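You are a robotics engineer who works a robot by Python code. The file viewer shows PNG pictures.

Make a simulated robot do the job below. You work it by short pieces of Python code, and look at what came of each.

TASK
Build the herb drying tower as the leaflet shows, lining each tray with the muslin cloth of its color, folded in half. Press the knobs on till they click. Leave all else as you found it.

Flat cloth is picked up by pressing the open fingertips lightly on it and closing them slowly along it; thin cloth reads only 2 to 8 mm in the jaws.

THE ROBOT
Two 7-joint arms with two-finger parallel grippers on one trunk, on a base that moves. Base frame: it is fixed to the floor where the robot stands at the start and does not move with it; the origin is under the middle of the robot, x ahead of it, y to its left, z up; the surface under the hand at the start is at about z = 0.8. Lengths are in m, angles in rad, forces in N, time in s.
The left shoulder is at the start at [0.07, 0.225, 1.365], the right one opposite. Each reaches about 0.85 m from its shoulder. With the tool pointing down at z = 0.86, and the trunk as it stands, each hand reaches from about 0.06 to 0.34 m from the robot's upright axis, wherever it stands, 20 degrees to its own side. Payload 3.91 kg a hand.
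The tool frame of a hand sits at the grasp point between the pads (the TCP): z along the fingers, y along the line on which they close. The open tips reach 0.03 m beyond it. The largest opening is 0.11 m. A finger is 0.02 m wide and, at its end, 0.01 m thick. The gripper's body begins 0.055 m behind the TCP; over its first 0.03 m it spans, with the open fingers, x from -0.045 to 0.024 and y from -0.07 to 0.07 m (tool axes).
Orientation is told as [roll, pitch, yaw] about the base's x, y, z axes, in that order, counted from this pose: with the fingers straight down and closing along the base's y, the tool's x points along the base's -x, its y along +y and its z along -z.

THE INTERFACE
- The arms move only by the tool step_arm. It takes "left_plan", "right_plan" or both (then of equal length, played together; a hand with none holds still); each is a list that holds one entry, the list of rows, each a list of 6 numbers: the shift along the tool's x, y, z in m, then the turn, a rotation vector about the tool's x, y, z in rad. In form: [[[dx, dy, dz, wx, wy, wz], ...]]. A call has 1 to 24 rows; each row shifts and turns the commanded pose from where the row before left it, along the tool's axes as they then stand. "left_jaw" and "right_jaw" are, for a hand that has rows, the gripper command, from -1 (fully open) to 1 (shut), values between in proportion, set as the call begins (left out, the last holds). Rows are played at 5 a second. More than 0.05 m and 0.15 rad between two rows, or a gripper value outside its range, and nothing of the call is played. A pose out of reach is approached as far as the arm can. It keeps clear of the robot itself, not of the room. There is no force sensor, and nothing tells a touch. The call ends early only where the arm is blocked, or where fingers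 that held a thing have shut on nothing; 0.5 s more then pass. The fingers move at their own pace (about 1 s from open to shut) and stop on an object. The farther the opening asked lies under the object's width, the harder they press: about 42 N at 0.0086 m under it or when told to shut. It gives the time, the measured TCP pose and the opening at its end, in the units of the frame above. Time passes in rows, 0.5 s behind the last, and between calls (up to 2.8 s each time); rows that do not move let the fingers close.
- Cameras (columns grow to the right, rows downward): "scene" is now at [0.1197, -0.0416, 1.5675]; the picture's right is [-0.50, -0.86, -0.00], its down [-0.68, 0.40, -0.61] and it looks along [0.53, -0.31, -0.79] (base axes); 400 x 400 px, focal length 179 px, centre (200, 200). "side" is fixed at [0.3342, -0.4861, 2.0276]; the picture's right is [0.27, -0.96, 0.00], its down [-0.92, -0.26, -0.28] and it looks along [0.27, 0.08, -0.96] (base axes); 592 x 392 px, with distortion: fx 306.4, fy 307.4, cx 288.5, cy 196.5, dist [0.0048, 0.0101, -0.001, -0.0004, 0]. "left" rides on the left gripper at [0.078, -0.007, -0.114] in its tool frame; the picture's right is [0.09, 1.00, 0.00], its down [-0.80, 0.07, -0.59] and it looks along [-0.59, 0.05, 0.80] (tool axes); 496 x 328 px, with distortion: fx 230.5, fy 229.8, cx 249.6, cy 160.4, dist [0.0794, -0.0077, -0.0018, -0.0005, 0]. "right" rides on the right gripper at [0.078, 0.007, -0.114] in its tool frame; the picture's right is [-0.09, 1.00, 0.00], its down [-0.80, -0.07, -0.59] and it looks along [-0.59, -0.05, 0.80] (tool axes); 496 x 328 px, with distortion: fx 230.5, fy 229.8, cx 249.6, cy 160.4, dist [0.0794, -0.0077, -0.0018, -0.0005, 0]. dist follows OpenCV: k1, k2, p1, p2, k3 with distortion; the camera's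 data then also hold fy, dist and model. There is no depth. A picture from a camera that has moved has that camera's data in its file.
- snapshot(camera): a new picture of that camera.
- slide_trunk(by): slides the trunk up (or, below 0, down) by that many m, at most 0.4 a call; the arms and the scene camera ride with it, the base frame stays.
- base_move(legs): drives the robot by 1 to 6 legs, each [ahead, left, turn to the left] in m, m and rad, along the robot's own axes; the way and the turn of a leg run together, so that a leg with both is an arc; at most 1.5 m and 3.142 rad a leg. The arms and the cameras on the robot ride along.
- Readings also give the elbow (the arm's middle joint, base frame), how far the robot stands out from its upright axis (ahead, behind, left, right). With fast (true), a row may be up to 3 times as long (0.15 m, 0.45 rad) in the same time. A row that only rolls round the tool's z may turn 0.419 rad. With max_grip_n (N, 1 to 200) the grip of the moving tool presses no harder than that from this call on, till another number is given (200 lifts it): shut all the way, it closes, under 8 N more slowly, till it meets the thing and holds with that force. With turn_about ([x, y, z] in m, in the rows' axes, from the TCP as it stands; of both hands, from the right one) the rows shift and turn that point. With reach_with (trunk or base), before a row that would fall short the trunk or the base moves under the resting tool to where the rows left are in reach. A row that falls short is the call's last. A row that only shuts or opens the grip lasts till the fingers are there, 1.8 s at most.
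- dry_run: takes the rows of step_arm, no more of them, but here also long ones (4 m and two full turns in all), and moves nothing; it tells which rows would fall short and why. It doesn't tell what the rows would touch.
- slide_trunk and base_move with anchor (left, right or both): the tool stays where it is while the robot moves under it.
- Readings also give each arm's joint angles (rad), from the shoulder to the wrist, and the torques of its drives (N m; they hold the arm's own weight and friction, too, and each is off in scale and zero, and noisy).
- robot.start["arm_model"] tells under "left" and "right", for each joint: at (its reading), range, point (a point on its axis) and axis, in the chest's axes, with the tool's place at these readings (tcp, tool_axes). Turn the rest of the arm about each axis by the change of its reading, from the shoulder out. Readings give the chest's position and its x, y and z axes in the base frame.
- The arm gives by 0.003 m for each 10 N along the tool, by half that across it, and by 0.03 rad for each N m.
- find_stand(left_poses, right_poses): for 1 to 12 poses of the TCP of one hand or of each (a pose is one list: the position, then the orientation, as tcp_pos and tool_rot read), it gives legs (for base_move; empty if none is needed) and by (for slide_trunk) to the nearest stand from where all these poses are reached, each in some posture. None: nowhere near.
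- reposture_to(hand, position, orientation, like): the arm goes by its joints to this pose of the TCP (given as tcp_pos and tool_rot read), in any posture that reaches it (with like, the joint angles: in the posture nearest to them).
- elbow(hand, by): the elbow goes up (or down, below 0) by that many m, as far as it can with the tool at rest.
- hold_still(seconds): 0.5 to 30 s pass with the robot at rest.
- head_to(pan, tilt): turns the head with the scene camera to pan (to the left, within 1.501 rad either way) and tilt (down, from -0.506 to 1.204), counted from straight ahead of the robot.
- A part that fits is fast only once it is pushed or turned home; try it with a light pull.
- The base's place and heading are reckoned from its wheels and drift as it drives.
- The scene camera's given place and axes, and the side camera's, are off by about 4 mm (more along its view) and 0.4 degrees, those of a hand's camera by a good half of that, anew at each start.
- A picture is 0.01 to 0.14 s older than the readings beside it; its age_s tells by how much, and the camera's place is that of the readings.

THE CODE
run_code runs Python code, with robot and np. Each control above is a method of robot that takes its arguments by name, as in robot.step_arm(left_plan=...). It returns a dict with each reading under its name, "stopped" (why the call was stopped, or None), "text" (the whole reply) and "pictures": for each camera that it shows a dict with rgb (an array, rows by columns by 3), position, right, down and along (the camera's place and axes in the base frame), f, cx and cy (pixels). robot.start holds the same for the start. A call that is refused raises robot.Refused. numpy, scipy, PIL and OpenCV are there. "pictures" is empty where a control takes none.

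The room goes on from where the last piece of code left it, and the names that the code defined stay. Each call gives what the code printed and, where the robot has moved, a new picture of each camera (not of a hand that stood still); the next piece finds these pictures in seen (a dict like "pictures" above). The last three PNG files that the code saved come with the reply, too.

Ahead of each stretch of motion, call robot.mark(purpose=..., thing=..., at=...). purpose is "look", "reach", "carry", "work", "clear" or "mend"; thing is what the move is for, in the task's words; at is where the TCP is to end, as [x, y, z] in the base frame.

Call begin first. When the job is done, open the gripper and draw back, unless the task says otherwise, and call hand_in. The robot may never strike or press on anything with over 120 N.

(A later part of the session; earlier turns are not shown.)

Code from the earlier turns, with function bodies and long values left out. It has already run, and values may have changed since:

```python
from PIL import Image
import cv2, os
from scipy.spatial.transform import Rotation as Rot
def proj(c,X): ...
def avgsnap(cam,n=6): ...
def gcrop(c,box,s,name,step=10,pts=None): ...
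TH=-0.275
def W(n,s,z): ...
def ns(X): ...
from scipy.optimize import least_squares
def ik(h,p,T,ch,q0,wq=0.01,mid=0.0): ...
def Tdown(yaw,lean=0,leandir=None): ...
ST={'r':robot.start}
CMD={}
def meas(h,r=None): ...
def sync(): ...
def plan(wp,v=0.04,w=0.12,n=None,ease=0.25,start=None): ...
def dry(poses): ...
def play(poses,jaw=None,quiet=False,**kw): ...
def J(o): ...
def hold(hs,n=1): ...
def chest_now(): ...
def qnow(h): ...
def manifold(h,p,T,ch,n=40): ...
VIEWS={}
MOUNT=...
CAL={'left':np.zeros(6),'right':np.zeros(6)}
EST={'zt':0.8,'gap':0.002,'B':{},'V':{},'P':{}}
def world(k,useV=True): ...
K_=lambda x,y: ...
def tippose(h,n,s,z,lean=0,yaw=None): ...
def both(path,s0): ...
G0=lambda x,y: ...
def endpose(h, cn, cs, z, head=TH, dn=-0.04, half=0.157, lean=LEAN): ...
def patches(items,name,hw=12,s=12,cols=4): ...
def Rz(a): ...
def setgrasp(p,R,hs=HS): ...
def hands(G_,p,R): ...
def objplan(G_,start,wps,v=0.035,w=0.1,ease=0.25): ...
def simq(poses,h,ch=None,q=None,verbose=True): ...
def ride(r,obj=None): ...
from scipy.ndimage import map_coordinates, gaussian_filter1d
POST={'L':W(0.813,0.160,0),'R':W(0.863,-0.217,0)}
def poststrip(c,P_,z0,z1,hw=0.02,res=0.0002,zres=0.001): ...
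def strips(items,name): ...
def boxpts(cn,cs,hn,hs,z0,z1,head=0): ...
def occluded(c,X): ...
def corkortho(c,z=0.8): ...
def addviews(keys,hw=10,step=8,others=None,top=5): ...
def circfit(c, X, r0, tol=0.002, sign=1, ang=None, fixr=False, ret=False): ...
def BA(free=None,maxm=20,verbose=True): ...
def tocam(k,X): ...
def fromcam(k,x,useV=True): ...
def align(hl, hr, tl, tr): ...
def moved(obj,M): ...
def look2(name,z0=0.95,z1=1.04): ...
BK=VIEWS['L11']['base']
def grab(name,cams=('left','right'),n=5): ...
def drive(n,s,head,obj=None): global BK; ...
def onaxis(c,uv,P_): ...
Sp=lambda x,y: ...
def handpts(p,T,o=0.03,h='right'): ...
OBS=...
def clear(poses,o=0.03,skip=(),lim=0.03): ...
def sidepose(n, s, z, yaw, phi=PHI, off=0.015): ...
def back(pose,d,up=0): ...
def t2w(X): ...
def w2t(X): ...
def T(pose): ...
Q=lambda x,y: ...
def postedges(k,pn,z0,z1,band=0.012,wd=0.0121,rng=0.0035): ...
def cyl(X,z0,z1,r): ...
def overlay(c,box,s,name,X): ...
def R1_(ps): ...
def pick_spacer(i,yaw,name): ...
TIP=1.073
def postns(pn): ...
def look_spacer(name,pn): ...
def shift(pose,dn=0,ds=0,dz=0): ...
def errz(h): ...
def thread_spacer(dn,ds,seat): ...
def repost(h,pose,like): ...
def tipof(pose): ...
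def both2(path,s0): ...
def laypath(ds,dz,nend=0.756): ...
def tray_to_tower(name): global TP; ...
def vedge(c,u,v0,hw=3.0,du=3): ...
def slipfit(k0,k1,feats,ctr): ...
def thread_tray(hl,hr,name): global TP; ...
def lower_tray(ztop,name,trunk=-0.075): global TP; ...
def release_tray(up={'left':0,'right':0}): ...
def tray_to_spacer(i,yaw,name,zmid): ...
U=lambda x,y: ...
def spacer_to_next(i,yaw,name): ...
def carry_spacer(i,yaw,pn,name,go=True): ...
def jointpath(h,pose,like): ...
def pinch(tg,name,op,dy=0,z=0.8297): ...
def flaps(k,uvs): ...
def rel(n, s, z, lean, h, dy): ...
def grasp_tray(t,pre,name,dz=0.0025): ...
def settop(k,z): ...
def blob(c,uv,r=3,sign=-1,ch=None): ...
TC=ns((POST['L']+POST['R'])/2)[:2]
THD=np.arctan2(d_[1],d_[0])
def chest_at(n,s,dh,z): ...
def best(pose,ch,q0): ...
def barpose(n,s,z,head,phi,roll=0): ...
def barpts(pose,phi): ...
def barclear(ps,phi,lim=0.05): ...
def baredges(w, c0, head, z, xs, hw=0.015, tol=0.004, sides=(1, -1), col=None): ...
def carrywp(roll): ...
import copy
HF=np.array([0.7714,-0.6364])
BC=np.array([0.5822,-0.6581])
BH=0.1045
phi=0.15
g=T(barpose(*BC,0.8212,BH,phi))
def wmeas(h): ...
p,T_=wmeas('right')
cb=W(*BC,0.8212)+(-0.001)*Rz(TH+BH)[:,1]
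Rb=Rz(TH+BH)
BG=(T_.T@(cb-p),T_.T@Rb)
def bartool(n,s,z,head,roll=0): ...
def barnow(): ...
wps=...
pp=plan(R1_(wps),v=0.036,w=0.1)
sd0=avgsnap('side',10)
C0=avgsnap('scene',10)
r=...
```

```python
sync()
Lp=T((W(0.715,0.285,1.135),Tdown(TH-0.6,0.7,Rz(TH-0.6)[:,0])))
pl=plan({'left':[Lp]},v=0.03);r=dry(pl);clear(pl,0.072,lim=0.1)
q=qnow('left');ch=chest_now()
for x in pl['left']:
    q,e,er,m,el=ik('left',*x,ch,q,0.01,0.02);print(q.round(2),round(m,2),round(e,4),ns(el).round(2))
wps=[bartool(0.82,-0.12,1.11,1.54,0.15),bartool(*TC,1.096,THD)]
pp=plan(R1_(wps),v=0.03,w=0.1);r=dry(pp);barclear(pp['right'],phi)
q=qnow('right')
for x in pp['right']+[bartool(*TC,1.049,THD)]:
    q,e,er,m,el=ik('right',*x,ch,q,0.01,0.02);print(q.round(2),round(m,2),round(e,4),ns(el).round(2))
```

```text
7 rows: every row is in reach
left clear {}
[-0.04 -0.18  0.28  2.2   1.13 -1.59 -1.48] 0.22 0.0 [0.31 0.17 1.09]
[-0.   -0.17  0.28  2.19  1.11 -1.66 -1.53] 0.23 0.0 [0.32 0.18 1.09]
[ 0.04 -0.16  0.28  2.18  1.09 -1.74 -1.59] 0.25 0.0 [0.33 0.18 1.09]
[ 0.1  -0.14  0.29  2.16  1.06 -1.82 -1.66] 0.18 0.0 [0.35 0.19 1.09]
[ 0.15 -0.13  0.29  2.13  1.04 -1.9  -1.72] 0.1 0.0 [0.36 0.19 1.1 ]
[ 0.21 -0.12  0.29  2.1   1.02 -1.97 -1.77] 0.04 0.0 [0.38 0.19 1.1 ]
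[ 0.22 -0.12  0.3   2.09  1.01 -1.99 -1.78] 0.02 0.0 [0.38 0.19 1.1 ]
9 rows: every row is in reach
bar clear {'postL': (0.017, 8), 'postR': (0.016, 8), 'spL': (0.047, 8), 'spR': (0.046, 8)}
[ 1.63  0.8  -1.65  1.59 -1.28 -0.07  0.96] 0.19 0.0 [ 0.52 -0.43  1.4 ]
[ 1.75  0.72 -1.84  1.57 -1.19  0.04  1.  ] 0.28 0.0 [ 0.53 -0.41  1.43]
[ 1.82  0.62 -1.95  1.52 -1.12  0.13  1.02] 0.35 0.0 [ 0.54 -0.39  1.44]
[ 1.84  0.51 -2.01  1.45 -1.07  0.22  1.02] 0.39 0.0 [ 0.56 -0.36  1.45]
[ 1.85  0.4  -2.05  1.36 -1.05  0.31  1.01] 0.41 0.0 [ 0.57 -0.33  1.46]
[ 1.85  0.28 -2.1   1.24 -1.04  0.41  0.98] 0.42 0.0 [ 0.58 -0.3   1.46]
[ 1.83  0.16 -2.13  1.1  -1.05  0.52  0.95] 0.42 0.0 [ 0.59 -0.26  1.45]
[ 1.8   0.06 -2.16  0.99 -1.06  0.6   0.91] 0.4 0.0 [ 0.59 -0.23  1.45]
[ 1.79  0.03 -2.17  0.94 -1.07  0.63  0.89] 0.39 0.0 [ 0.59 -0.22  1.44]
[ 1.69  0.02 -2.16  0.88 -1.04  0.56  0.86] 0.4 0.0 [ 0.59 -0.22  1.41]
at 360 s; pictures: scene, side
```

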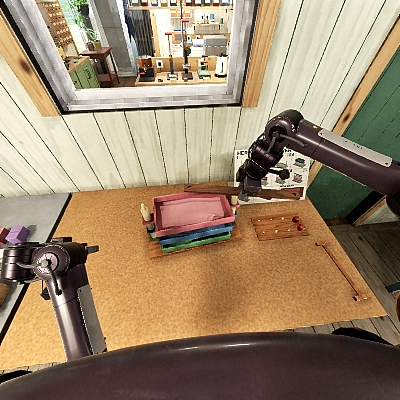

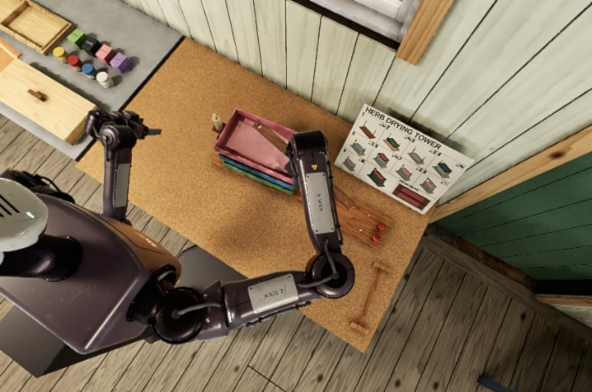

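```python
Lp=T((W(0.715,0.285,1.125),Tdown(TH-0.6,0.75,Rz(TH-0.6)[:,0])))
manifold('left',*Lp,chest_now(),30)
q1=jointpath('left',Lp,[0.0,0.5,0.0,2.0,0.0,-1.4,-0.3])
```

```text
[ 0.29 -0.4   0.54  2.11  0.62 -1.88 -1.71] m 0.0 elb [0.4  0.11 1.13]
   [ 0.23 -0.16  0.33  2.07  1.12 -1.97 -1.94] m 0.03 elb [0.38 0.18 1.1 ]
   [ 0.04  0.68  0.31  2.02 -1.47 -0.45  1.09] m 0.0 elb [0.33 0.42 1.16]
   [-0.06  0.95  0.2   2.06 -1.2  -0.29  1.17] m 0.26 elb [0.31 0.47 1.22]
   [-0.16  1.36  0.03  2.1  -0.81 -0.12  1.34] m 0.42 elb [0.31 0.52 1.32]
   [ 0.56  1.56 -0.81  2.11 -0.61 -0.06  1.44] m 0.4 elb [0.32 0.52 1.38]
   [ 0.78  1.56 -1.04  2.11 -0.6  -0.06  1.44] m 0.4 elb [0.32 0.52 1.38]
   [ 0.99  1.56 -1.25  2.11 -0.6  -0.06  1.44] m 0.4 elb [0.32 0.52 1.38]
   [-0.93  1.58  0.67  2.12 -0.59 -0.06  1.44] m 0.22 elb [0.32 0.52 1.39]
   [-0.62  1.59  0.35  2.12 -0.58 -0.06  1.45] m 0.4 elb [0.32 0.52 1.39]
   [-0.36  1.69  0.03  2.12 -0.48 -0.03  1.5 ] m 0.39 elb [0.33 0.52 1.41]
   [-0.4   1.97 -0.11  2.13 -0.19  0.01  1.64] m 0.38 elb [0.36 0.5  1.49]
[ 0.29 -0.4   0.54  2.11  0.62 -1.88 -1.71]
[[0.647 0.342 1.061]
 [0.66  0.335 1.07 ]
 [0.672 0.328 1.079]
 [0.683 0.32  1.088]
 [0.692 0.311 1.097]
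 [0.7   0.302 1.107]
 [0.707 0.293 1.116]
 [0.713 0.282 1.125]]
left clear {}
at 360 s; pictures: none, as the robot has not moved
```

```python
for args in[(0.70,0.35,1.11,-0.1,0.85),(0.71,0.36,1.11,0.1,0.85)]:
    Lp=T((W(*args[:3]),Tdown(TH+args[3],args[4],Rz(TH+args[3])[:,0])))
    print(args);manifold('left',*Lp,chest_now(),30)
    q1=jointpath('left',Lp,[0.0,0.3,0.0,2.1,-0.3,-1.3,0.2])
```

```text
(0.7, 0.35, 1.11, -0.1, 0.85)
   [ 0.38 -0.4   0.62  2.13  1.47 -1.6  -2.25] m 0.0 elb [0.42 0.12 1.13]
   [-0.    0.06  0.73  2.13 -1.47 -0.95  0.85] m 0.0 elb [0.31 0.25 1.09]
   [-0.28  0.5   0.52  2.17 -1.1  -0.71  1.08] m 0.34 elb [0.25 0.38 1.14]
   [-0.39  0.7   0.46  2.19 -0.95 -0.63  1.18] m 0.32 elb [0.23 0.42 1.17]
   [-0.51  0.91  0.43  2.2  -0.78 -0.56  1.3 ] m 0.31 elb [0.23 0.47 1.22]
   [-0.77  1.19  0.5   2.22 -0.56 -0.49  1.45] m 0.3 elb [0.24 0.51 1.3 ]
   [ 1.09  1.71 -1.56  2.23 -0.28 -0.43  1.65] m 0.29 elb [0.28 0.52 1.4 ]
   [ 0.58  1.73 -1.1   2.23 -0.22 -0.42  1.69] m 0.28 elb [0.29 0.52 1.42]
   [ 0.06  1.82 -0.65  2.23 -0.11 -0.42  1.76] m 0.28 elb [0.31 0.52 1.45]
   [-0.37  2.1  -0.41  2.23  0.14 -0.42  1.93] m 0.28 elb [0.37 0.48 1.52]
[-0.22  0.4   0.55  2.17 -1.18 -0.76  1.03]
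[[0.647 0.342 1.061]
 [0.66  0.395 1.079]
 [0.681 0.429 1.107]
 [0.706 0.441 1.134]
 [0.727 0.431 1.152]
 [0.737 0.405 1.154]
 [0.729 0.374 1.138]
 [0.698 0.347 1.11 ]]
left clear {}
(0.71, 0.36, 1.11, 0.1, 0.85)
   [ 0.13 -0.4   0.84  2.19 -0.89 -1.25  0.08] m 0.0 elb [0.35 0.12 1.11]
   [ 2.15 -0.18  2.49  2.2   0.73 -0.77  3.  ] m 0.0 elb [0.56 0.18 1.54]
   [-0.01 -0.12  0.7   2.18 -1.07 -1.14  0.55] m 0.28 elb [0.31 0.2  1.09]
   [-0.26  0.46  0.45  2.19 -0.95 -0.91  1.09] m 0.33 elb [0.25 0.36 1.13]
   [-0.34  0.67  0.38  2.2  -0.85 -0.84  1.25] m 0.32 elb [0.24 0.42 1.17]
   [-0.42  0.88  0.34  2.2  -0.75 -0.78  1.39] m 0.31 elb [0.24 0.46 1.21]
   [-0.63  1.25  0.35  2.22 -0.54 -0.69  1.64] m 0.3 elb [0.26 0.51 1.31]
   [-0.9   1.41  0.54  2.22 -0.44 -0.66  1.75] m 0.25 elb [0.28 0.52 1.35]
   [ 1.07  1.64 -1.51  2.22 -0.36 -0.63  1.84] m 0.29 elb [0.3  0.52 1.39]
   [ 0.65  1.65 -1.1   2.22 -0.34 -0.63  1.86] m 0.29 elb [0.3  0.52 1.4 ]
   [ 0.37  1.67 -0.83  2.22 -0.32 -0.63  1.88] m 0.29 elb [0.31 0.52 1.41]
   [-0.06  1.74 -0.45  2.23 -0.27 -0.62  1.94] m 0.29 elb [0.32 0.52 1.43]
[-0.08  0.03  0.62  2.18 -1.07 -1.08  0.72]
[[0.647 0.342 1.061]
 [0.66  0.376 1.074]
 [0.677 0.399 1.091]
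 [0.694 0.411 1.108]
 [0.709 0.41  1.121]
 [0.719 0.398 1.126]
 [0.72  0.379 1.123]
 [0.708 0.357 1.11 ]]
left clear {}
at 360 s; pictures: none, as the robot has not moved
```

```python
for args in[(0.73,0.38,1.10,-0.35,0.8),(0.75,0.38,1.11,-0.45,0.85),(0.74,0.40,1.10,-0.45,0.8)]:
    Lp=T((W(*args[:3]),Tdown(TH+args[3],args[4],Rz(TH+args[3])[:,0])))
    pl=plan({'left':[Lp]},v=0.03);q=qnow('left');ch=chest_now()
    for x in pl['left']: q,e,er,m,el=ik('left',*x,ch,q,0.01,0.02)
    print(args,len(pl['left']),q.round(2),round(m,2),round(e,4),ns(el).round(2))
    m_,Rm=MOUNT['left'];d=dict(VIEWS['L58']);d['position']=Lp[0]+Lp[1]@m_;d['right'],d['down'],d['along']=(Lp[1]@Rm).T
    print(proj(d,np.array([POST['L']+[0,0,1.073],POST['L']+[0,0,1.102]])).round(0),ns(d['position']))
```

```text
(0.73, 0.38, 1.1, -0.35, 0.8) 5 [ 0.45 -0.26  0.72  1.92  1.08 -1.8  -2.09] 0.14 0.0 [0.44 0.16 1.13]
[[ 97. 141.]
 [ 93. 165.]] [0.5979 0.4173 1.1235]
(0.75, 0.38, 1.11, -0.45, 0.85) 6 [ 0.53 -0.23  0.77  1.83  1.05 -1.86 -2.16] 0.15 0.0 [0.46 0.17 1.14]
[[105. 126.]
 [102. 150.]] [0.6216 0.4306 1.1266]
(0.74, 0.4, 1.1, -0.45, 0.8) 6 [ 0.51 -0.17  0.77  1.8   1.02 -1.88 -2.14] 0.13 0.0 [0.46 0.18 1.14]
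[[100. 143.]
 [ 96. 166.]] [0.6125 0.4501 1.1235]
at 360 s; pictures: none, as the robot has not moved
```

```python
args=(0.70,0.35,1.11,-0.2,0.85)
Lp=T((W(*args[:3]),Tdown(TH+args[3],args[4],Rz(TH+args[3])[:,0])))
robot.mark(purpose='mend',thing='left arm too near the body',at=Lp[0].tolist())
repost('left',Lp,[-0.28,0.55,0.52,2.15,-1.12,-0.65,1.08])
CMD['right']=meas('right')
wps=[bartool(0.82,-0.12,1.11,1.54,0.15),bartool(*TC,1.094,THD)]
pp=plan(R1_(wps),v=0.03,w=0.1);r=dry(pp);barclear(pp['right'],phi)
if 'every row' in r['text'] and not ST['r']['stopped']:
    robot.mark(purpose='carry',thing='top bar',at=bartool(*TC,1.049,THD)[0].tolist())
    r=play(pp)
    c_,R_=barnow();print([ns(c_+sg*0.19045*R_[:,0]-POST[k]).round(4) for sg,k in((1,'L'),(-1,'R'))],R_[:,2])
    grab('69',('left','right','scene'),8);sd1=avgsnap('side',10)
```

```text
t 363.7 stopped None base [0.215, -0.0644, -0.286] chest z 1.389
left [0.6988 0.3477 1.1097] open 0.0716 err(nsz mm) [ 0.7  0.4 -0.3] rot [ 0.    -0.002 -0.001] q [-0.3   0.56  0.54  2.15 -1.13 -0.59  1.05] elb [0.24 0.39 1.15]
right [ 0.7941 -0.2142  1.1315] open 0.0311 err(nsz mm) [ 1.6  3.2 -0.2] rot [-0.004  0.002 -0.   ] q [ 1.44  0.81 -1.39  1.59 -1.4  -0.19  0.92] elb [ 0.51 -0.43  1.36]
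9 rows: every row is in reach
bar clear {'postL': (0.015, 8), 'postR': (0.014, 8), 'spL': (0.045, 8), 'spR': (0.044, 8)}
t 366.8 stopped None base [0.215, -0.0644, -0.286] chest z 1.3878
left [0.6984 0.3476 1.1099] open 0.0716 err(nsz mm) [ 0.3  0.3 -0.1] rot [ 0.    -0.002 -0.001] q [-0.3   0.56  0.54  2.16 -1.14 -0.59  1.06] elb [0.24 0.39 1.15]
right [ 0.8357 -0.038   1.1109] open 0.0311 err(nsz mm) [-0.  -2.4 -0.4] rot [ 0.005 -0.003 -0.   ] q [ 1.71  0.09 -1.96  0.91 -1.24  0.45  0.75] elb [ 0.59 -0.24  1.42]
[array([ 0.0001, -0.0023,  1.0946]), array([-0.0001, -0.0023,  1.0927])] [-0.0027 -0.0046  1.    ]
at 367 s; pictures: scene, right, left, side
```

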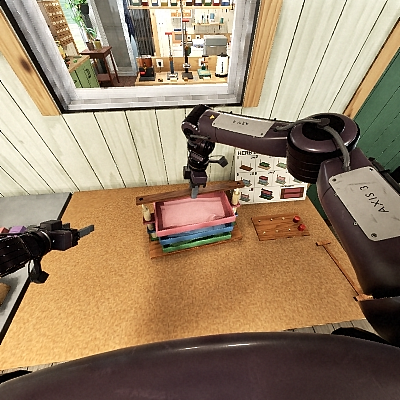

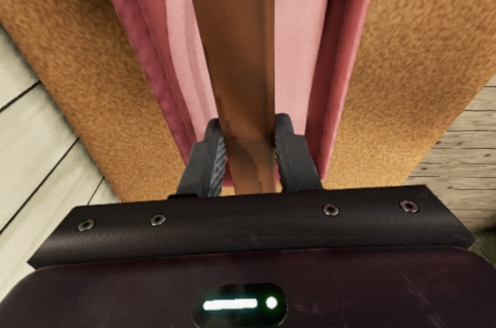

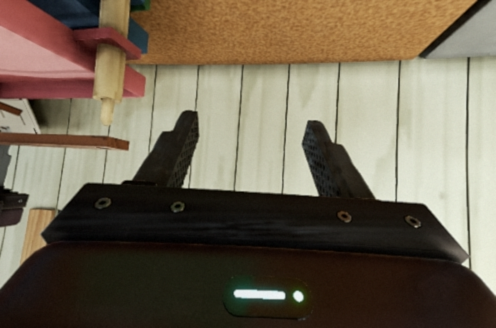

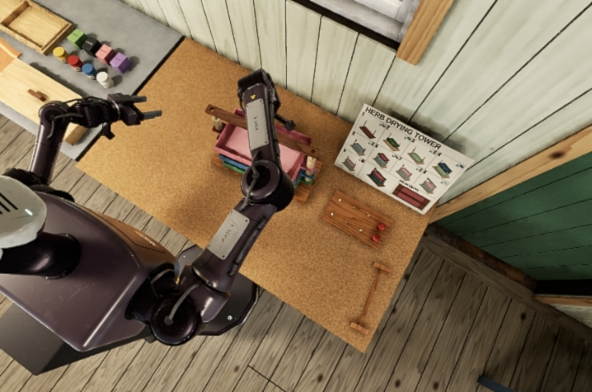

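```python
def barmodel():
    c_,R_=barnow();X=[]
    for sg in(1,-1):
        a=np.linspace(0,2*np.pi,16);X+=[c_+R_@[sg*0.19045+0.007*np.cos(t),0.007*np.sin(t),0.006] for t in a]
        X+=[c_+R_@[sg*0.2125,y,z] for y in(-0.016,0.016) for z in(-0.006,0.006)]
    X+=[c_+R_@[x,y,z] for x in np.arange(-0.2,0.21,0.02) for y in(-0.016,0.016) for z in(-0.006,0.006)]
    return np.array(X)
tips=np.vstack([cyl(POST[k],TIP,TIP,0.003) for k in 'LR']+[cyl(POST[k],1.043,1.043,0.014) for k in 'LR'])
overlay(world('L69'),(40,80,150,165),10,'a.png',np.vstack([barmodel(),tips]))
ims=[]
for im_,box in((sd0,(195,95,235,135)),(sd1,(195,95,235,135)),(sd0,(292,135,332,175)),(sd1,(292,135,332,175))):
    overlay(im_,box,11,'b.png',np.vstack([barmodel()[:40],tips[:96:4]]) if im_ is sd1 else tips[:96:4]);ims.append(np.array(Image.open('b.png')))
Image.fromarray(np.vstack([np.hstack(ims[:2]),np.hstack(ims[2:])])).save('b.png')
ims=[];C1=VIEWS['C69']
for im_,box in((C0,(127,185,162,220)),(C1,(127,185,162,220)),(C0,(220,172,255,207)),(C1,(220,172,255,207))):
    overlay(im_,box,13,'c.png',w2t_(np.vstack([barmodel()[:40],tips[:96:4]])) if False else np.array([w2t(x) for x in (np.vstack([barmodel()[:40],tips[:96:4]]) if im_ is C1 else tips[:96:4])]));ims.append(np.array(Image.open('c.png')))
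Image.fromarray(np.vstack([np.hstack(ims[:2]),np.hstack(ims[2:])])).save('c.png')
```

```text
at 367 s; pictures: a.png, b.png, c.png
```

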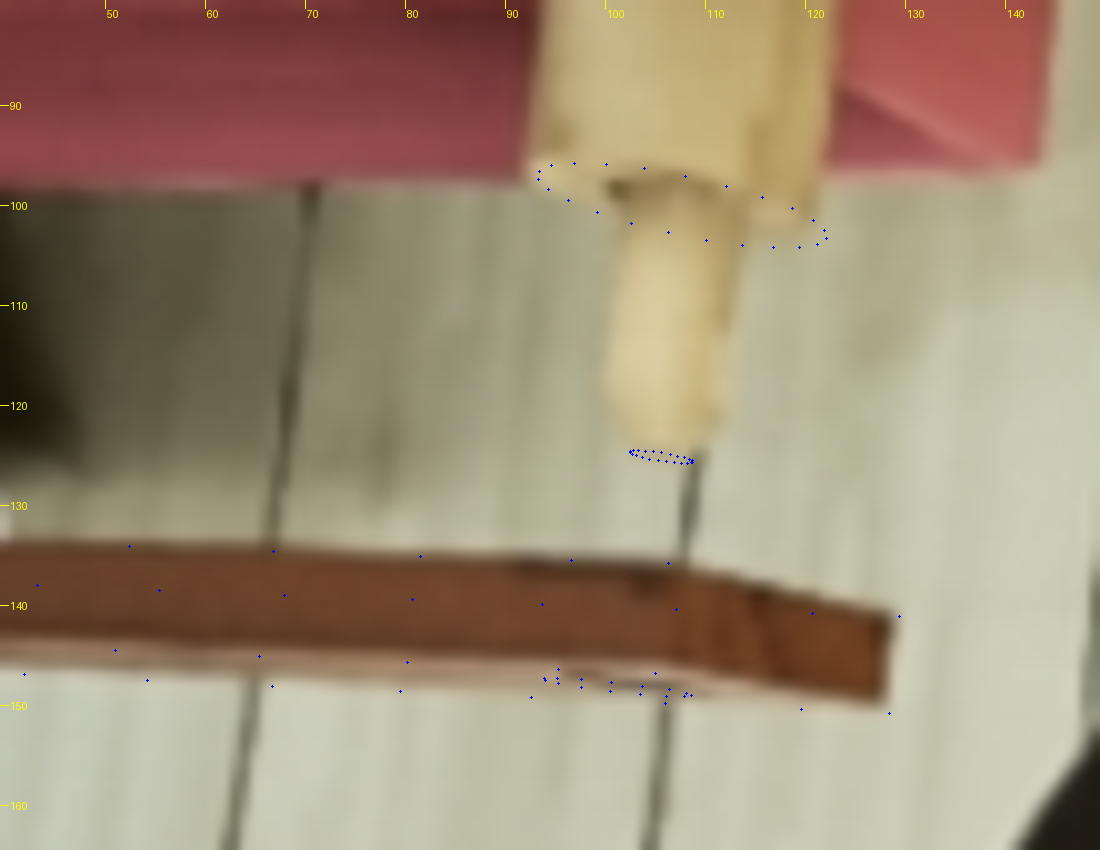

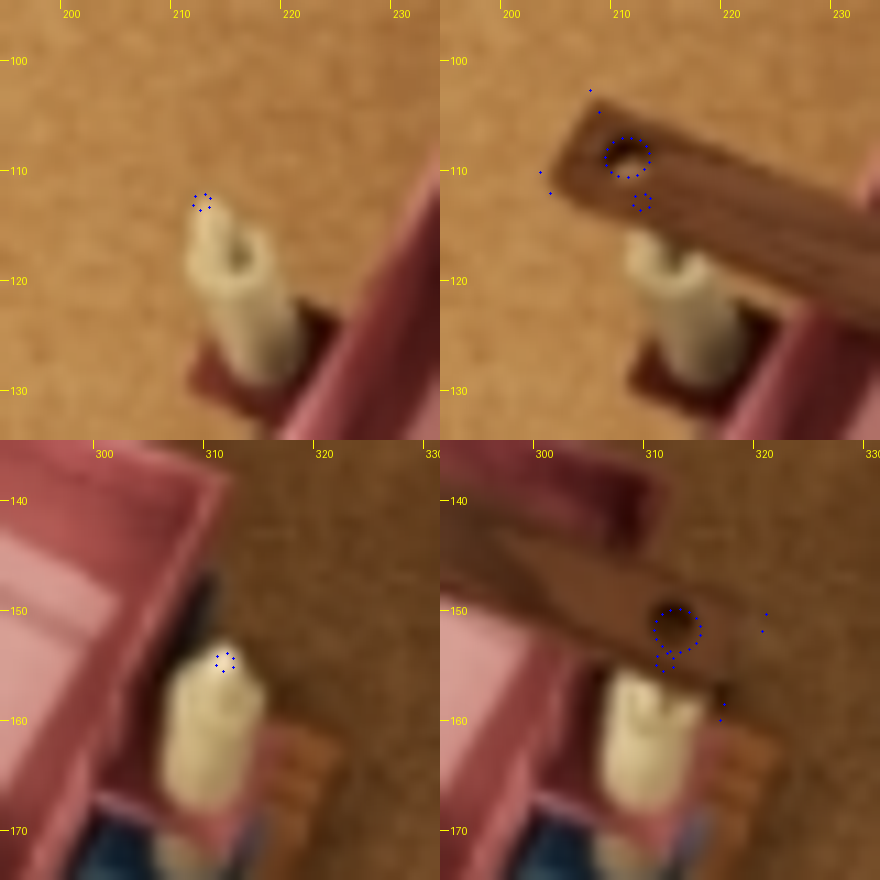

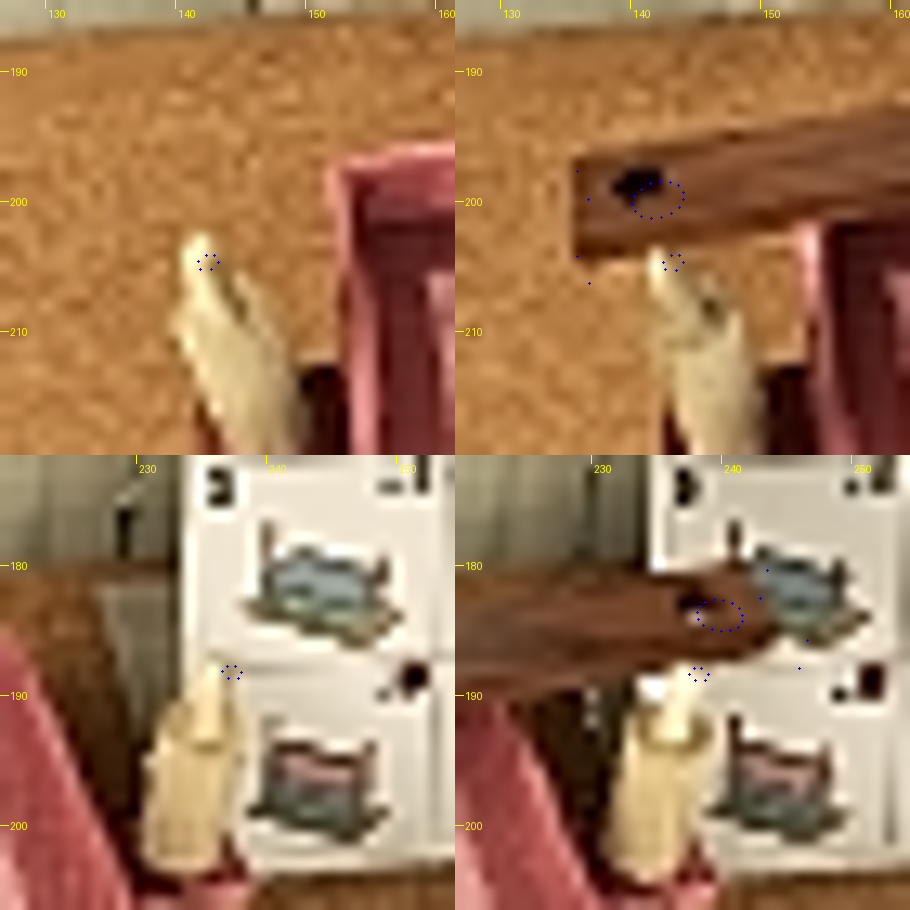

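```python
gcrop(world('L69'),(85,112,135,156),20,'a.png',step=5)
c_,R_=barnow()
for sg,k in((1,'L'),(-1,'R')):
    X0=c_+R_@[sg*0.19045,0,0.006]
    X,r_,m_,n_=circfit(sd1,X0,0.007,0.004,sign=0,fixr=True);print(k,ns(X-X0)*1000,m_,n_)
print(proj(world('L69'),np.array([POST['L']+[0,0,z] for z in(1.05,1.073,1.1)])))
print(proj(world('L69'),np.array([c_+R_@[0.19045+d,0,0.006] for d in(0,0.002)])))
```

```text
L [-0.5269  0.4427  0.    ] 0.6709432084121983 47
R [1.1298 2.5795 0.    ] 0.36746775804730397 48
[[107.617  106.0864]
 [105.6927 125.2125]
 [103.2314 147.8829]]
[[101.3688 148.2722]
 [102.8089 148.3346]]
at 367 s; pictures: a.png
```

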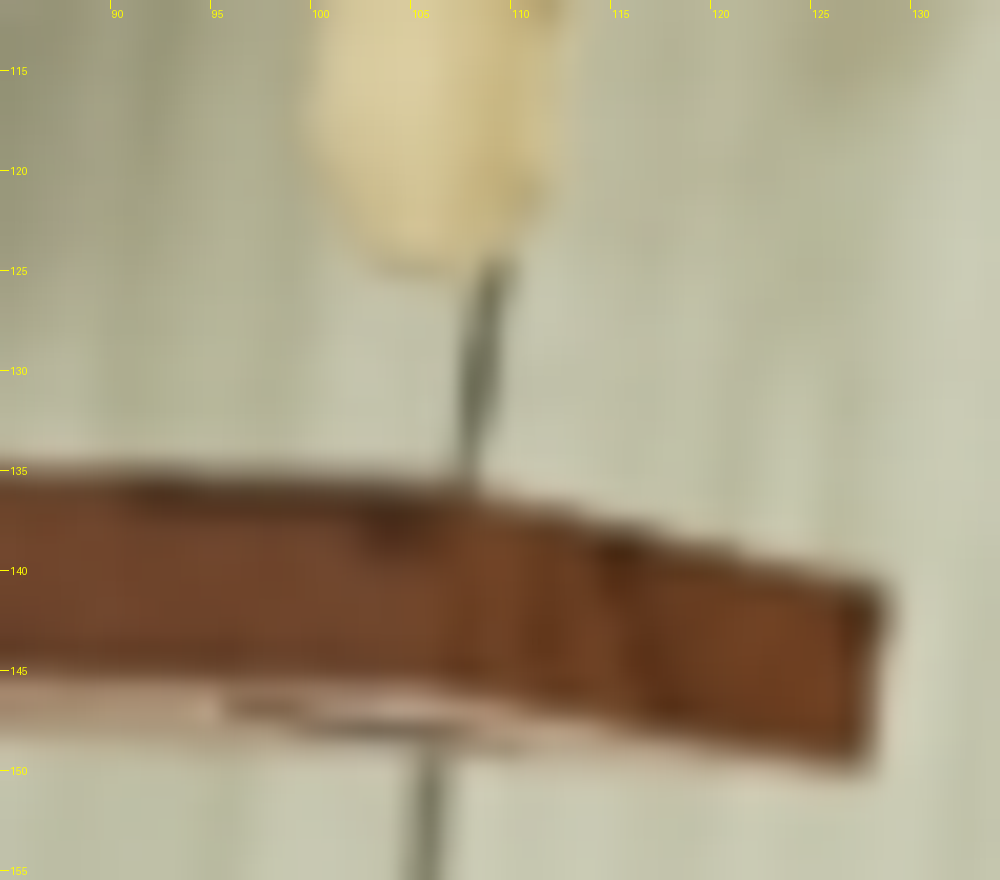

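```python
a=shift(CMD['right'],0,0.001,0)
rows=[shift(a,dz=-d) for d in(0.004,0.010,0.015,0.019,0.023,0.027,0.031)]
r=play(R1_(rows));c_,R_=barnow();print([ns(c_+sg*0.19045*R_[:,0]-POST[k]).round(4) for sg,k in((1,'L'),(-1,'R'))],R_[:,2])
grab('70',('left','right','scene'),6)
overlay(world('L70'),(40,70,150,155),9,'a.png',np.vstack([barmodel(),tips]))
gcrop(VIEWS['C70'],(125,170,260,225),8,'b.png')
```

```text
t 369.2 stopped None base [0.215, -0.0644, -0.286] chest z 1.3878
left [0.6984 0.3479 1.1098] open 0.0716 err(nsz mm) [ 0.2  0.6 -0.2] rot [-0.001 -0.002 -0.003] q [-0.3   0.56  0.54  2.16 -1.14 -0.59  1.06] elb [0.24 0.39 1.15]
right [ 0.8361 -0.0368  1.0806] open 0.0311 err(nsz mm) [ 0.4 -2.2  0.3] rot [ 0.003 -0.002  0.002] q [ 1.65  0.07 -1.97  0.88 -1.2   0.43  0.74] elb [ 0.59 -0.23  1.4 ]
[array([ 0.0001, -0.0012,  1.0639]), array([ 0.0007, -0.0011,  1.0627])] [-0.0024 -0.0027  1.    ]
at 369 s; pictures: scene, right, side, a.png, b.png
```

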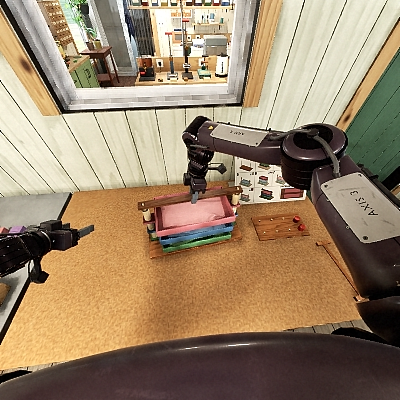

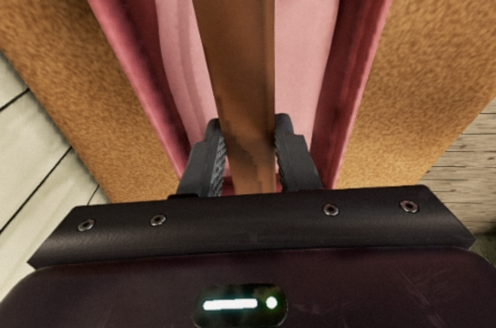

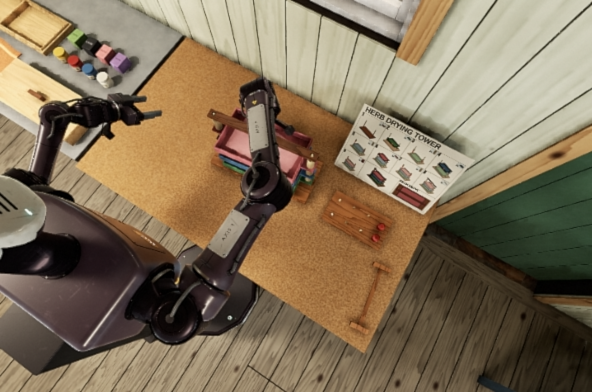

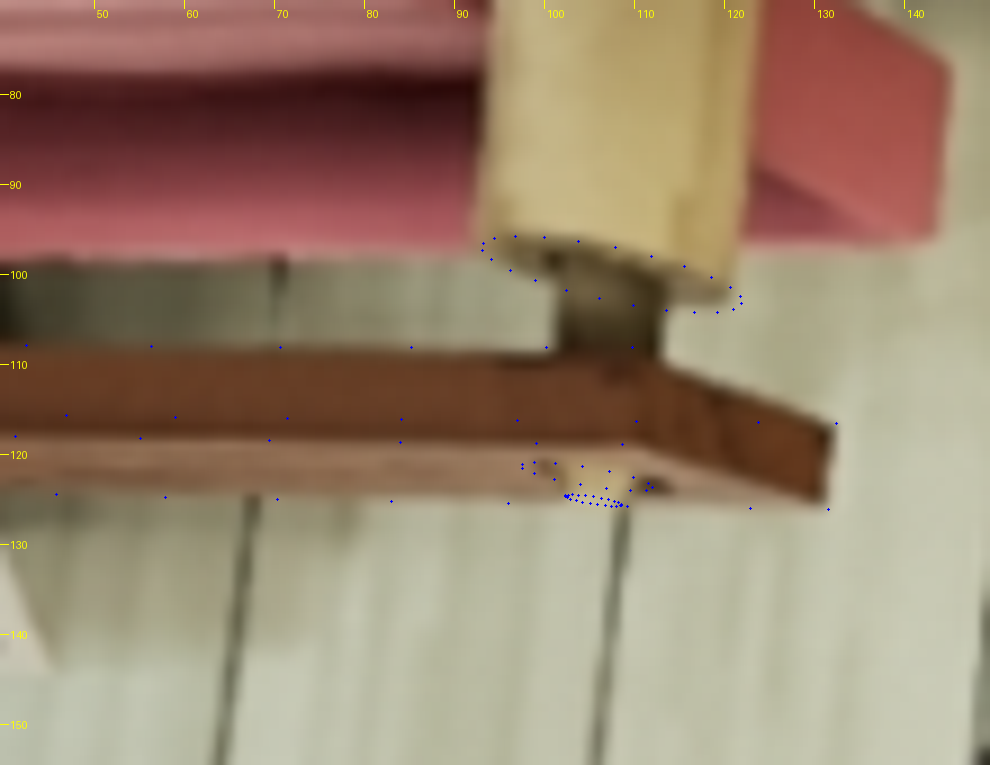

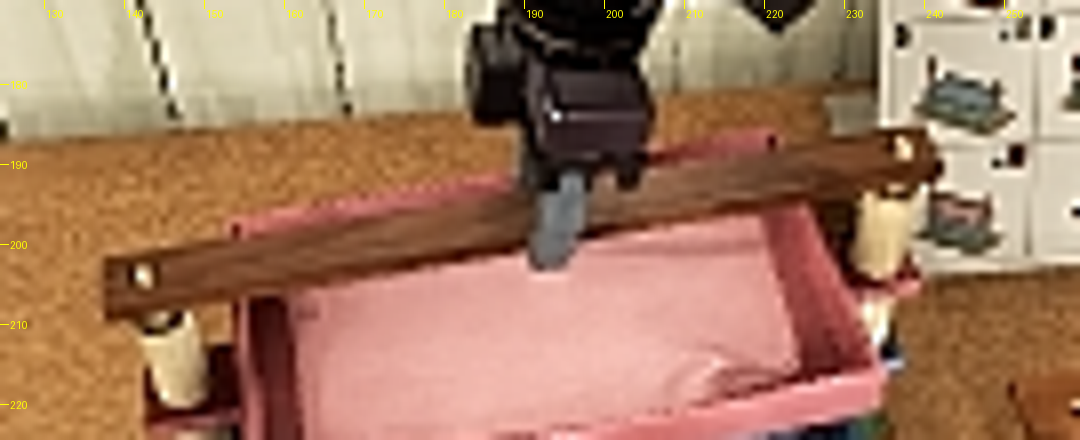

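```python
a=CMD['right']
r=play(R1_([shift(a,dz=-d) for d in(0.005,0.010,0.013,0.0148)]));c_,R_=barnow();print([ns(c_+sg*0.19045*R_[:,0]-POST[k]).round(4) for sg,k in((1,'L'),(-1,'R'))],R_[:,2])
grab('71',('left','right','scene'),6)
overlay(world('L71'),(40,70,150,155),9,'a.png',np.vstack([barmodel(),tips]))
from scipy.spatial import ConvexHull
def knobsil(w,x,i):
    r,zb,zs,zt,rt=x[4:9];X=W(*x[2*i:2*i+2],0);a=np.linspace(0,2*np.pi,120,endpoint=False)
    P_=np.array([[X[0]+rr*np.cos(t),X[1]+rr*np.sin(t),z] for rr,z in((r,zb),(r,zs),(rt,zt)) for t in a]);return P_
x=np.array([0.788,-0.5675,0.840,-0.5665,0.014,0.8103,0.8335,0.8403,0.008])
ims=[]
for k,box in (('R41',(150,35,240,115)),('R44',(130,35,240,125)),('R63',(0,0,180,135))):
    w=world(k);overlay(w,box,600/(box[3]-box[1]),'b.png',np.vstack([knobsil(w,x,0),knobsil(w,x,1)])[::4]);ims.append(np.array(Image.open('b.png'))[:599])
Image.fromarray(np.hstack(ims)).save('b.png')
```

```text
t 370.4 stopped None base [0.215, -0.0644, -0.286] chest z 1.3879
left [0.6981 0.3479 1.1099] open 0.0716 err(nsz mm) [-0.1  0.6 -0.1] rot [ 0.    -0.002 -0.001] q [-0.3   0.56  0.54  2.16 -1.14 -0.59  1.06] elb [0.24 0.39 1.15]
right [ 0.8358 -0.0366  1.0667] open 0.0311 err(nsz mm) [ 0.  -2.   1.2] rot [-0.002 -0.002  0.004] q [ 1.63  0.06 -1.98  0.86 -1.18  0.42  0.74] elb [ 0.59 -0.23  1.4 ]
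[array([-0.0007, -0.0011,  1.049 ]), array([ 0.0007, -0.0009,  1.0498])] [-0.0017  0.0023  1.    ]
at 370 s; pictures: scene, right, side, a.png
```

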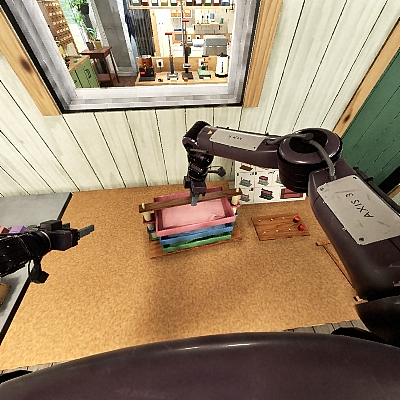

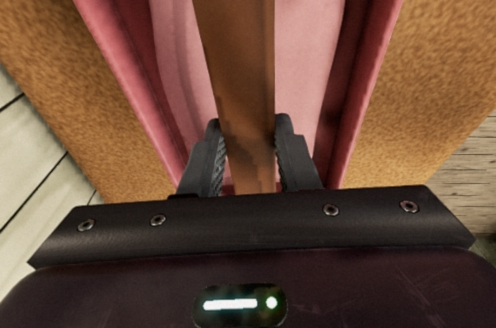

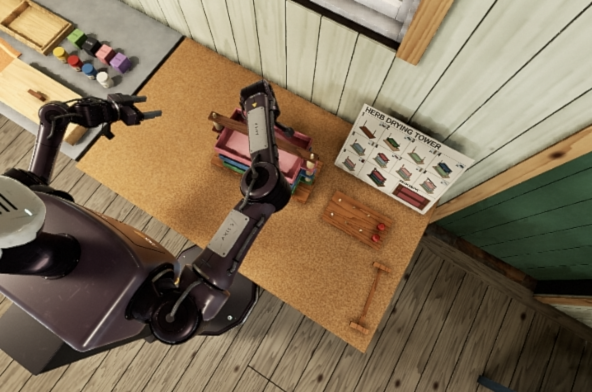

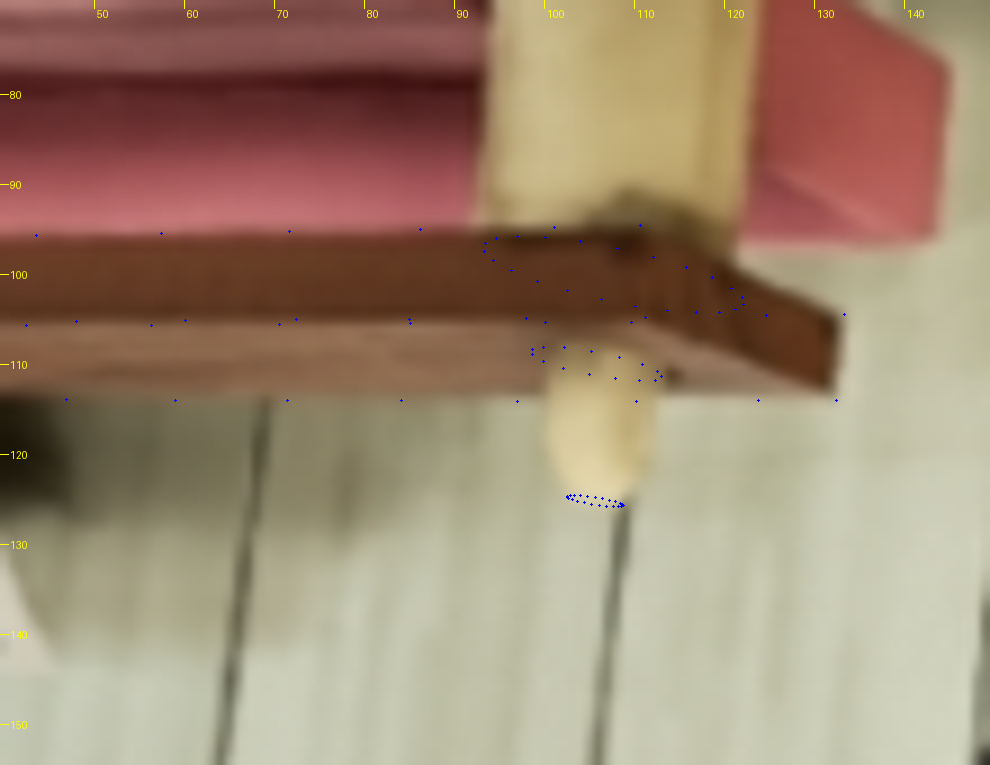

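```python
def redness(img):
    f=img.astype(np.float32)+4;return (f[...,1]-0.6*f[...,2]*0)/f[...,0]
def knobedges(w,x,i,other=None,n=70,tol=4):
    uv=proj(w,knobsil(w,x,i));H=ConvexHull(uv);pg=uv[H.vertices];pg=np.vstack([pg,pg[:1]])
    L=np.r_[0,np.cumsum(np.linalg.norm(np.diff(pg,axis=0),axis=1))];t=np.linspace(0,L[-1],n,endpoint=False)
    f=lambda t:np.c_[np.interp(t%L[-1],L,pg[:,0]),np.interp(t%L[-1],L,pg[:,1])]
    P_=f(t);tg=f(t+0.7)-f(t-0.7);nr=np.c_[tg[:,1],-tg[:,0]];nr/=np.linalg.norm(nr,axis=1,keepdims=True)
    if ((P_-P_.mean(0))*nr).sum()<0: nr=-nr
    ds=np.arange(-tol,tol,0.1);Q=(P_[:,None]+ds[None,:,None]*nr[:,None]).astype(np.float32)
    pr=cv2.remap(w['rgb'][...,1].astype(np.float32),Q[...,0],Q[...,1],cv2.INTER_CUBIC);g=gaussian_filter1d(pr,4,axis=1,order=1,mode='nearest')
    j=g.argmax(1);E=P_+ds[j][:,None]*nr;ok=(j>0)&(j<len(ds)-1)&(g.max(1)>0.25)&(E[:,0]>3)&(E[:,1]>3)&(E[:,0]<490)
    return E[ok]
def sildist(w,x,i,E):
    H=ConvexHull(proj(w,knobsil(w,x,i)));return (E@H.equations[:,:2].T+H.equations[:,2]).max(1)
x=np.array([0.788,-0.5675,0.840,-0.5665,0.014,0.8103,0.8335,0.8403,0.008])
KV=[('R41',0),('R41',1),('R44',0),('R44',1),('R63',0),('R63',1),('R59',0),('R59',1),('R60',1)]
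for it,tol in enumerate((5,3,2)):
    ob=[(world(k),i,knobedges(world(k),x,i,tol=tol)) for k,i in KV]
    s=least_squares(lambda y:np.concatenate([sildist(w,y,i,E) for w,i,E in ob])/0.4,x,x_scale=0.001,loss='cauchy');x=s.x;print(x.round(4),np.median(np.abs(s.fun))*0.4)
KX=x.copy()
ims=[]
for k,box in (('R41',(150,35,240,115)),('R63',(0,0,180,135))):
    w=world(k);overlay(w,box,500/(box[3]-box[1]),'c.png',np.vstack([knobsil(w,x,0),knobsil(w,x,1)])[::4]);ims.append(np.array(Image.open('c.png'))[:499])
Image.fromarray(np.hstack(ims)).save('c.png')
```

```text
[ 0.7877 -0.5694  0.8387 -0.5673  0.0136  0.8109  0.8364  0.8429  0.0075] 0.21792276778933228
[ 0.7876 -0.5694  0.8386 -0.5673  0.0136  0.8109  0.8363  0.843   0.0075] 0.20357831375947555
[ 0.7876 -0.5694  0.8386 -0.5673  0.0136  0.8109  0.8362  0.843   0.0075] 0.20341511205421625
at 370 s; pictures: c.png
```

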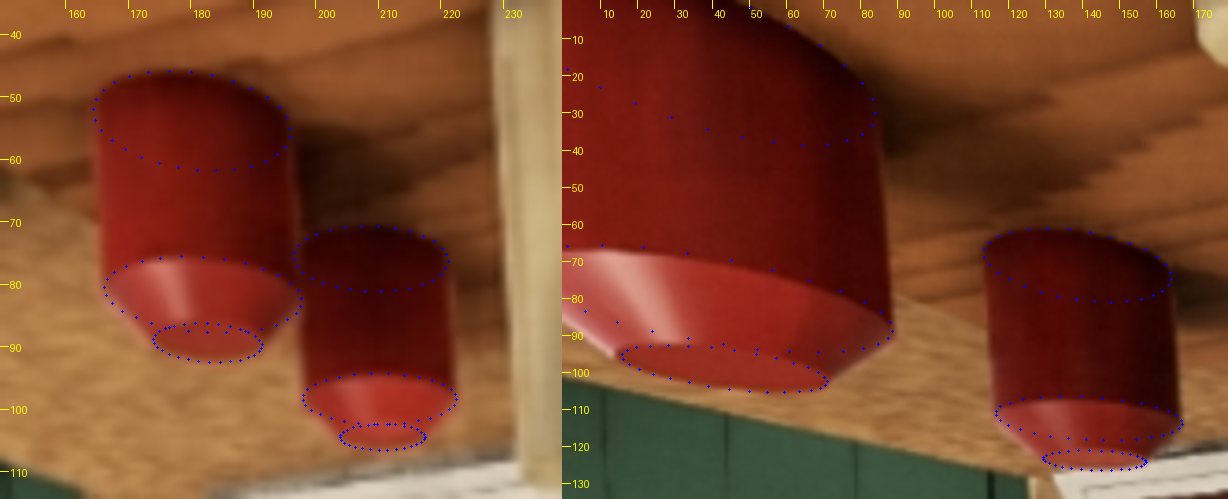

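```python
KN=[KX[:2].copy(),KX[2:4].copy()];KPHI=0.65;KZ=0.832;KH=KZ-0.8105
OBS['bar']=(*TC,0.213,0.016,1.043,1.055,THD);OBS['stand']=(*BC,0.13,0.036,0.8,0.815,BH)
OBS.pop('knobs');OBS['k0']=(*KN[0],0.014,0.014,0.8,0.843,0);OBS['k1']=(*KN[1],0.014,0.014,0.8,0.843,0);OBS['rack']=(0.82,-0.47,0.07,0.13,0.8,0.8103,0)
c=CMD['right'];KY=-0.3
g=T(sidepose(*KN[0],KZ,KY,KPHI))
wps=[shift(c,dz=0.045),T(sidepose(0.785,-0.13,1.105,1.25,0.25)),T(sidepose(0.745,-0.36,1.03,0.4,0.5)),back(g,0.055,0.008)]
pp=plan(R1_(wps),v=0.04,w=0.135,ease=0.18);r=dry(pp);clear(pp,0.048,lim=0.04)
q=qnow('right');ch=chest_now()
for i,x in enumerate(pp['right']+[g]):
    q,e,er,m,el=ik('right',*x,ch,q,0.01,0.02)
    if i%2==0 or i>=len(pp['right'])-1: print(ns(x[0]).round(3),q.round(2),round(m,2),round(e,4),ns(el).round(2))
```

```text
21 rows: every row is in reach
right clear {'tower': (0.036, 0, 3), 'bar': (0.006, 0, 0), 'k0': (0.03, 20, 18)}
[ 0.836 -0.035  1.072] [ 1.67  0.04 -2.09  0.88 -1.11  0.51  0.8 ] 0.36 0.0 [ 0.6  -0.22  1.41]
[ 0.836 -0.035  1.111] [ 1.79  0.05 -2.15  0.96 -1.08  0.6   0.88] 0.39 0.0 [ 0.59 -0.22  1.44]
[ 0.807 -0.084  1.118] [ 1.84  0.35 -2.07  1.32 -1.02  0.43  1.17] 0.44 0.0 [ 0.58 -0.31  1.46]
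[ 0.775 -0.156  1.118] [ 1.86  0.68 -2.05  1.61 -0.99  0.27  1.37] 0.47 0.0 [ 0.53 -0.4   1.45]
[ 0.756 -0.226  1.103] [ 1.85  0.96 -2.07  1.78 -0.92  0.12  1.48] 0.49 0.0 [ 0.48 -0.46  1.43]
[ 0.743 -0.298  1.075] [ 1.81  1.19 -2.11  1.83 -0.81  0.01  1.52] 0.45 0.0 [ 0.42 -0.5   1.41]
[ 0.737 -0.366  1.043] [ 1.71  1.35 -2.12  1.79 -0.65 -0.06  1.56] 0.44 0.0 [ 0.38 -0.51  1.39]
[ 0.736 -0.431  1.005] [ 1.58  1.39 -2.13  1.69 -0.47 -0.11  1.62] 0.44 0.0 [ 0.36 -0.52  1.38]
[ 0.738 -0.495  0.956] [ 1.4   1.34 -2.12  1.51 -0.26 -0.14  1.76] 0.44 0.0 [ 0.38 -0.51  1.36]
[ 0.743 -0.544  0.911] [ 1.23  1.22 -2.12  1.29 -0.11 -0.14  1.94] 0.45 0.0 [ 0.4  -0.5   1.34]
[ 0.746 -0.56   0.896] [ 1.17  1.17 -2.11  1.19 -0.07 -0.13  2.01] 0.46 0.0 [ 0.41 -0.49  1.33]
[ 0.778 -0.569  0.844] [ 0.99  0.91 -2.06  0.79 -0.01  0.01  2.1 ] 0.5 0.0 [ 0.45 -0.45  1.27]
at 370 s; pictures: scene, side
```

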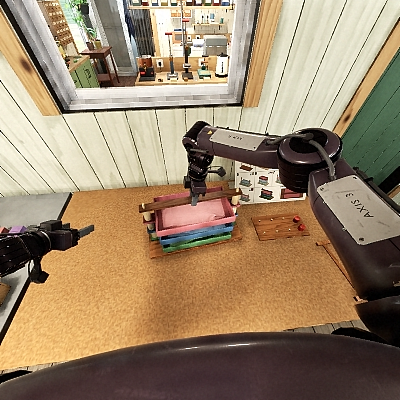

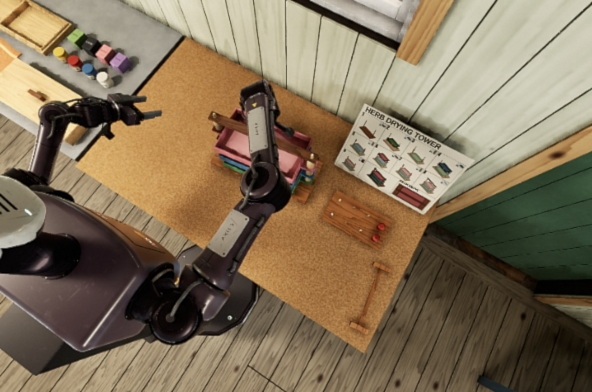

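```python
robot.mark(purpose='clear',thing='top bar',at=wps[0][0].tolist())
play(hold(['right']),jaw=J(0.048),quiet=True)
robot.mark(purpose='reach',thing='red knob',at=g[0].tolist())
r=play(pp)
grab('72',('right',));w=world('R72')
overlay(w,(180,20,320,150),6,'a.png',np.vstack([knobsil(w,KX,0),knobsil(w,KX,1)])[::4])
```

```text
t 376.4 stopped None base [0.215, -0.0644, -0.286] chest z 1.3889
left [0.6982 0.346  1.1104] open 0.0716 err(nsz mm) [ 0.  -1.3  0.4] rot [ 0.001 -0.003 -0.001] q [-0.3   0.56  0.54  2.15 -1.13 -0.59  1.06] elb [0.24 0.39 1.15]
right [ 0.7459 -0.5618  0.8946] open 0.0481 err(nsz mm) [-0.  -2.2 -1.1] rot [-0.001  0.003  0.001] q [ 1.04  1.2  -1.9   1.21 -0.12 -0.16  1.92] elb [ 0.4  -0.5   1.32]
at 376 s; pictures: scene, right, side, a.png
```

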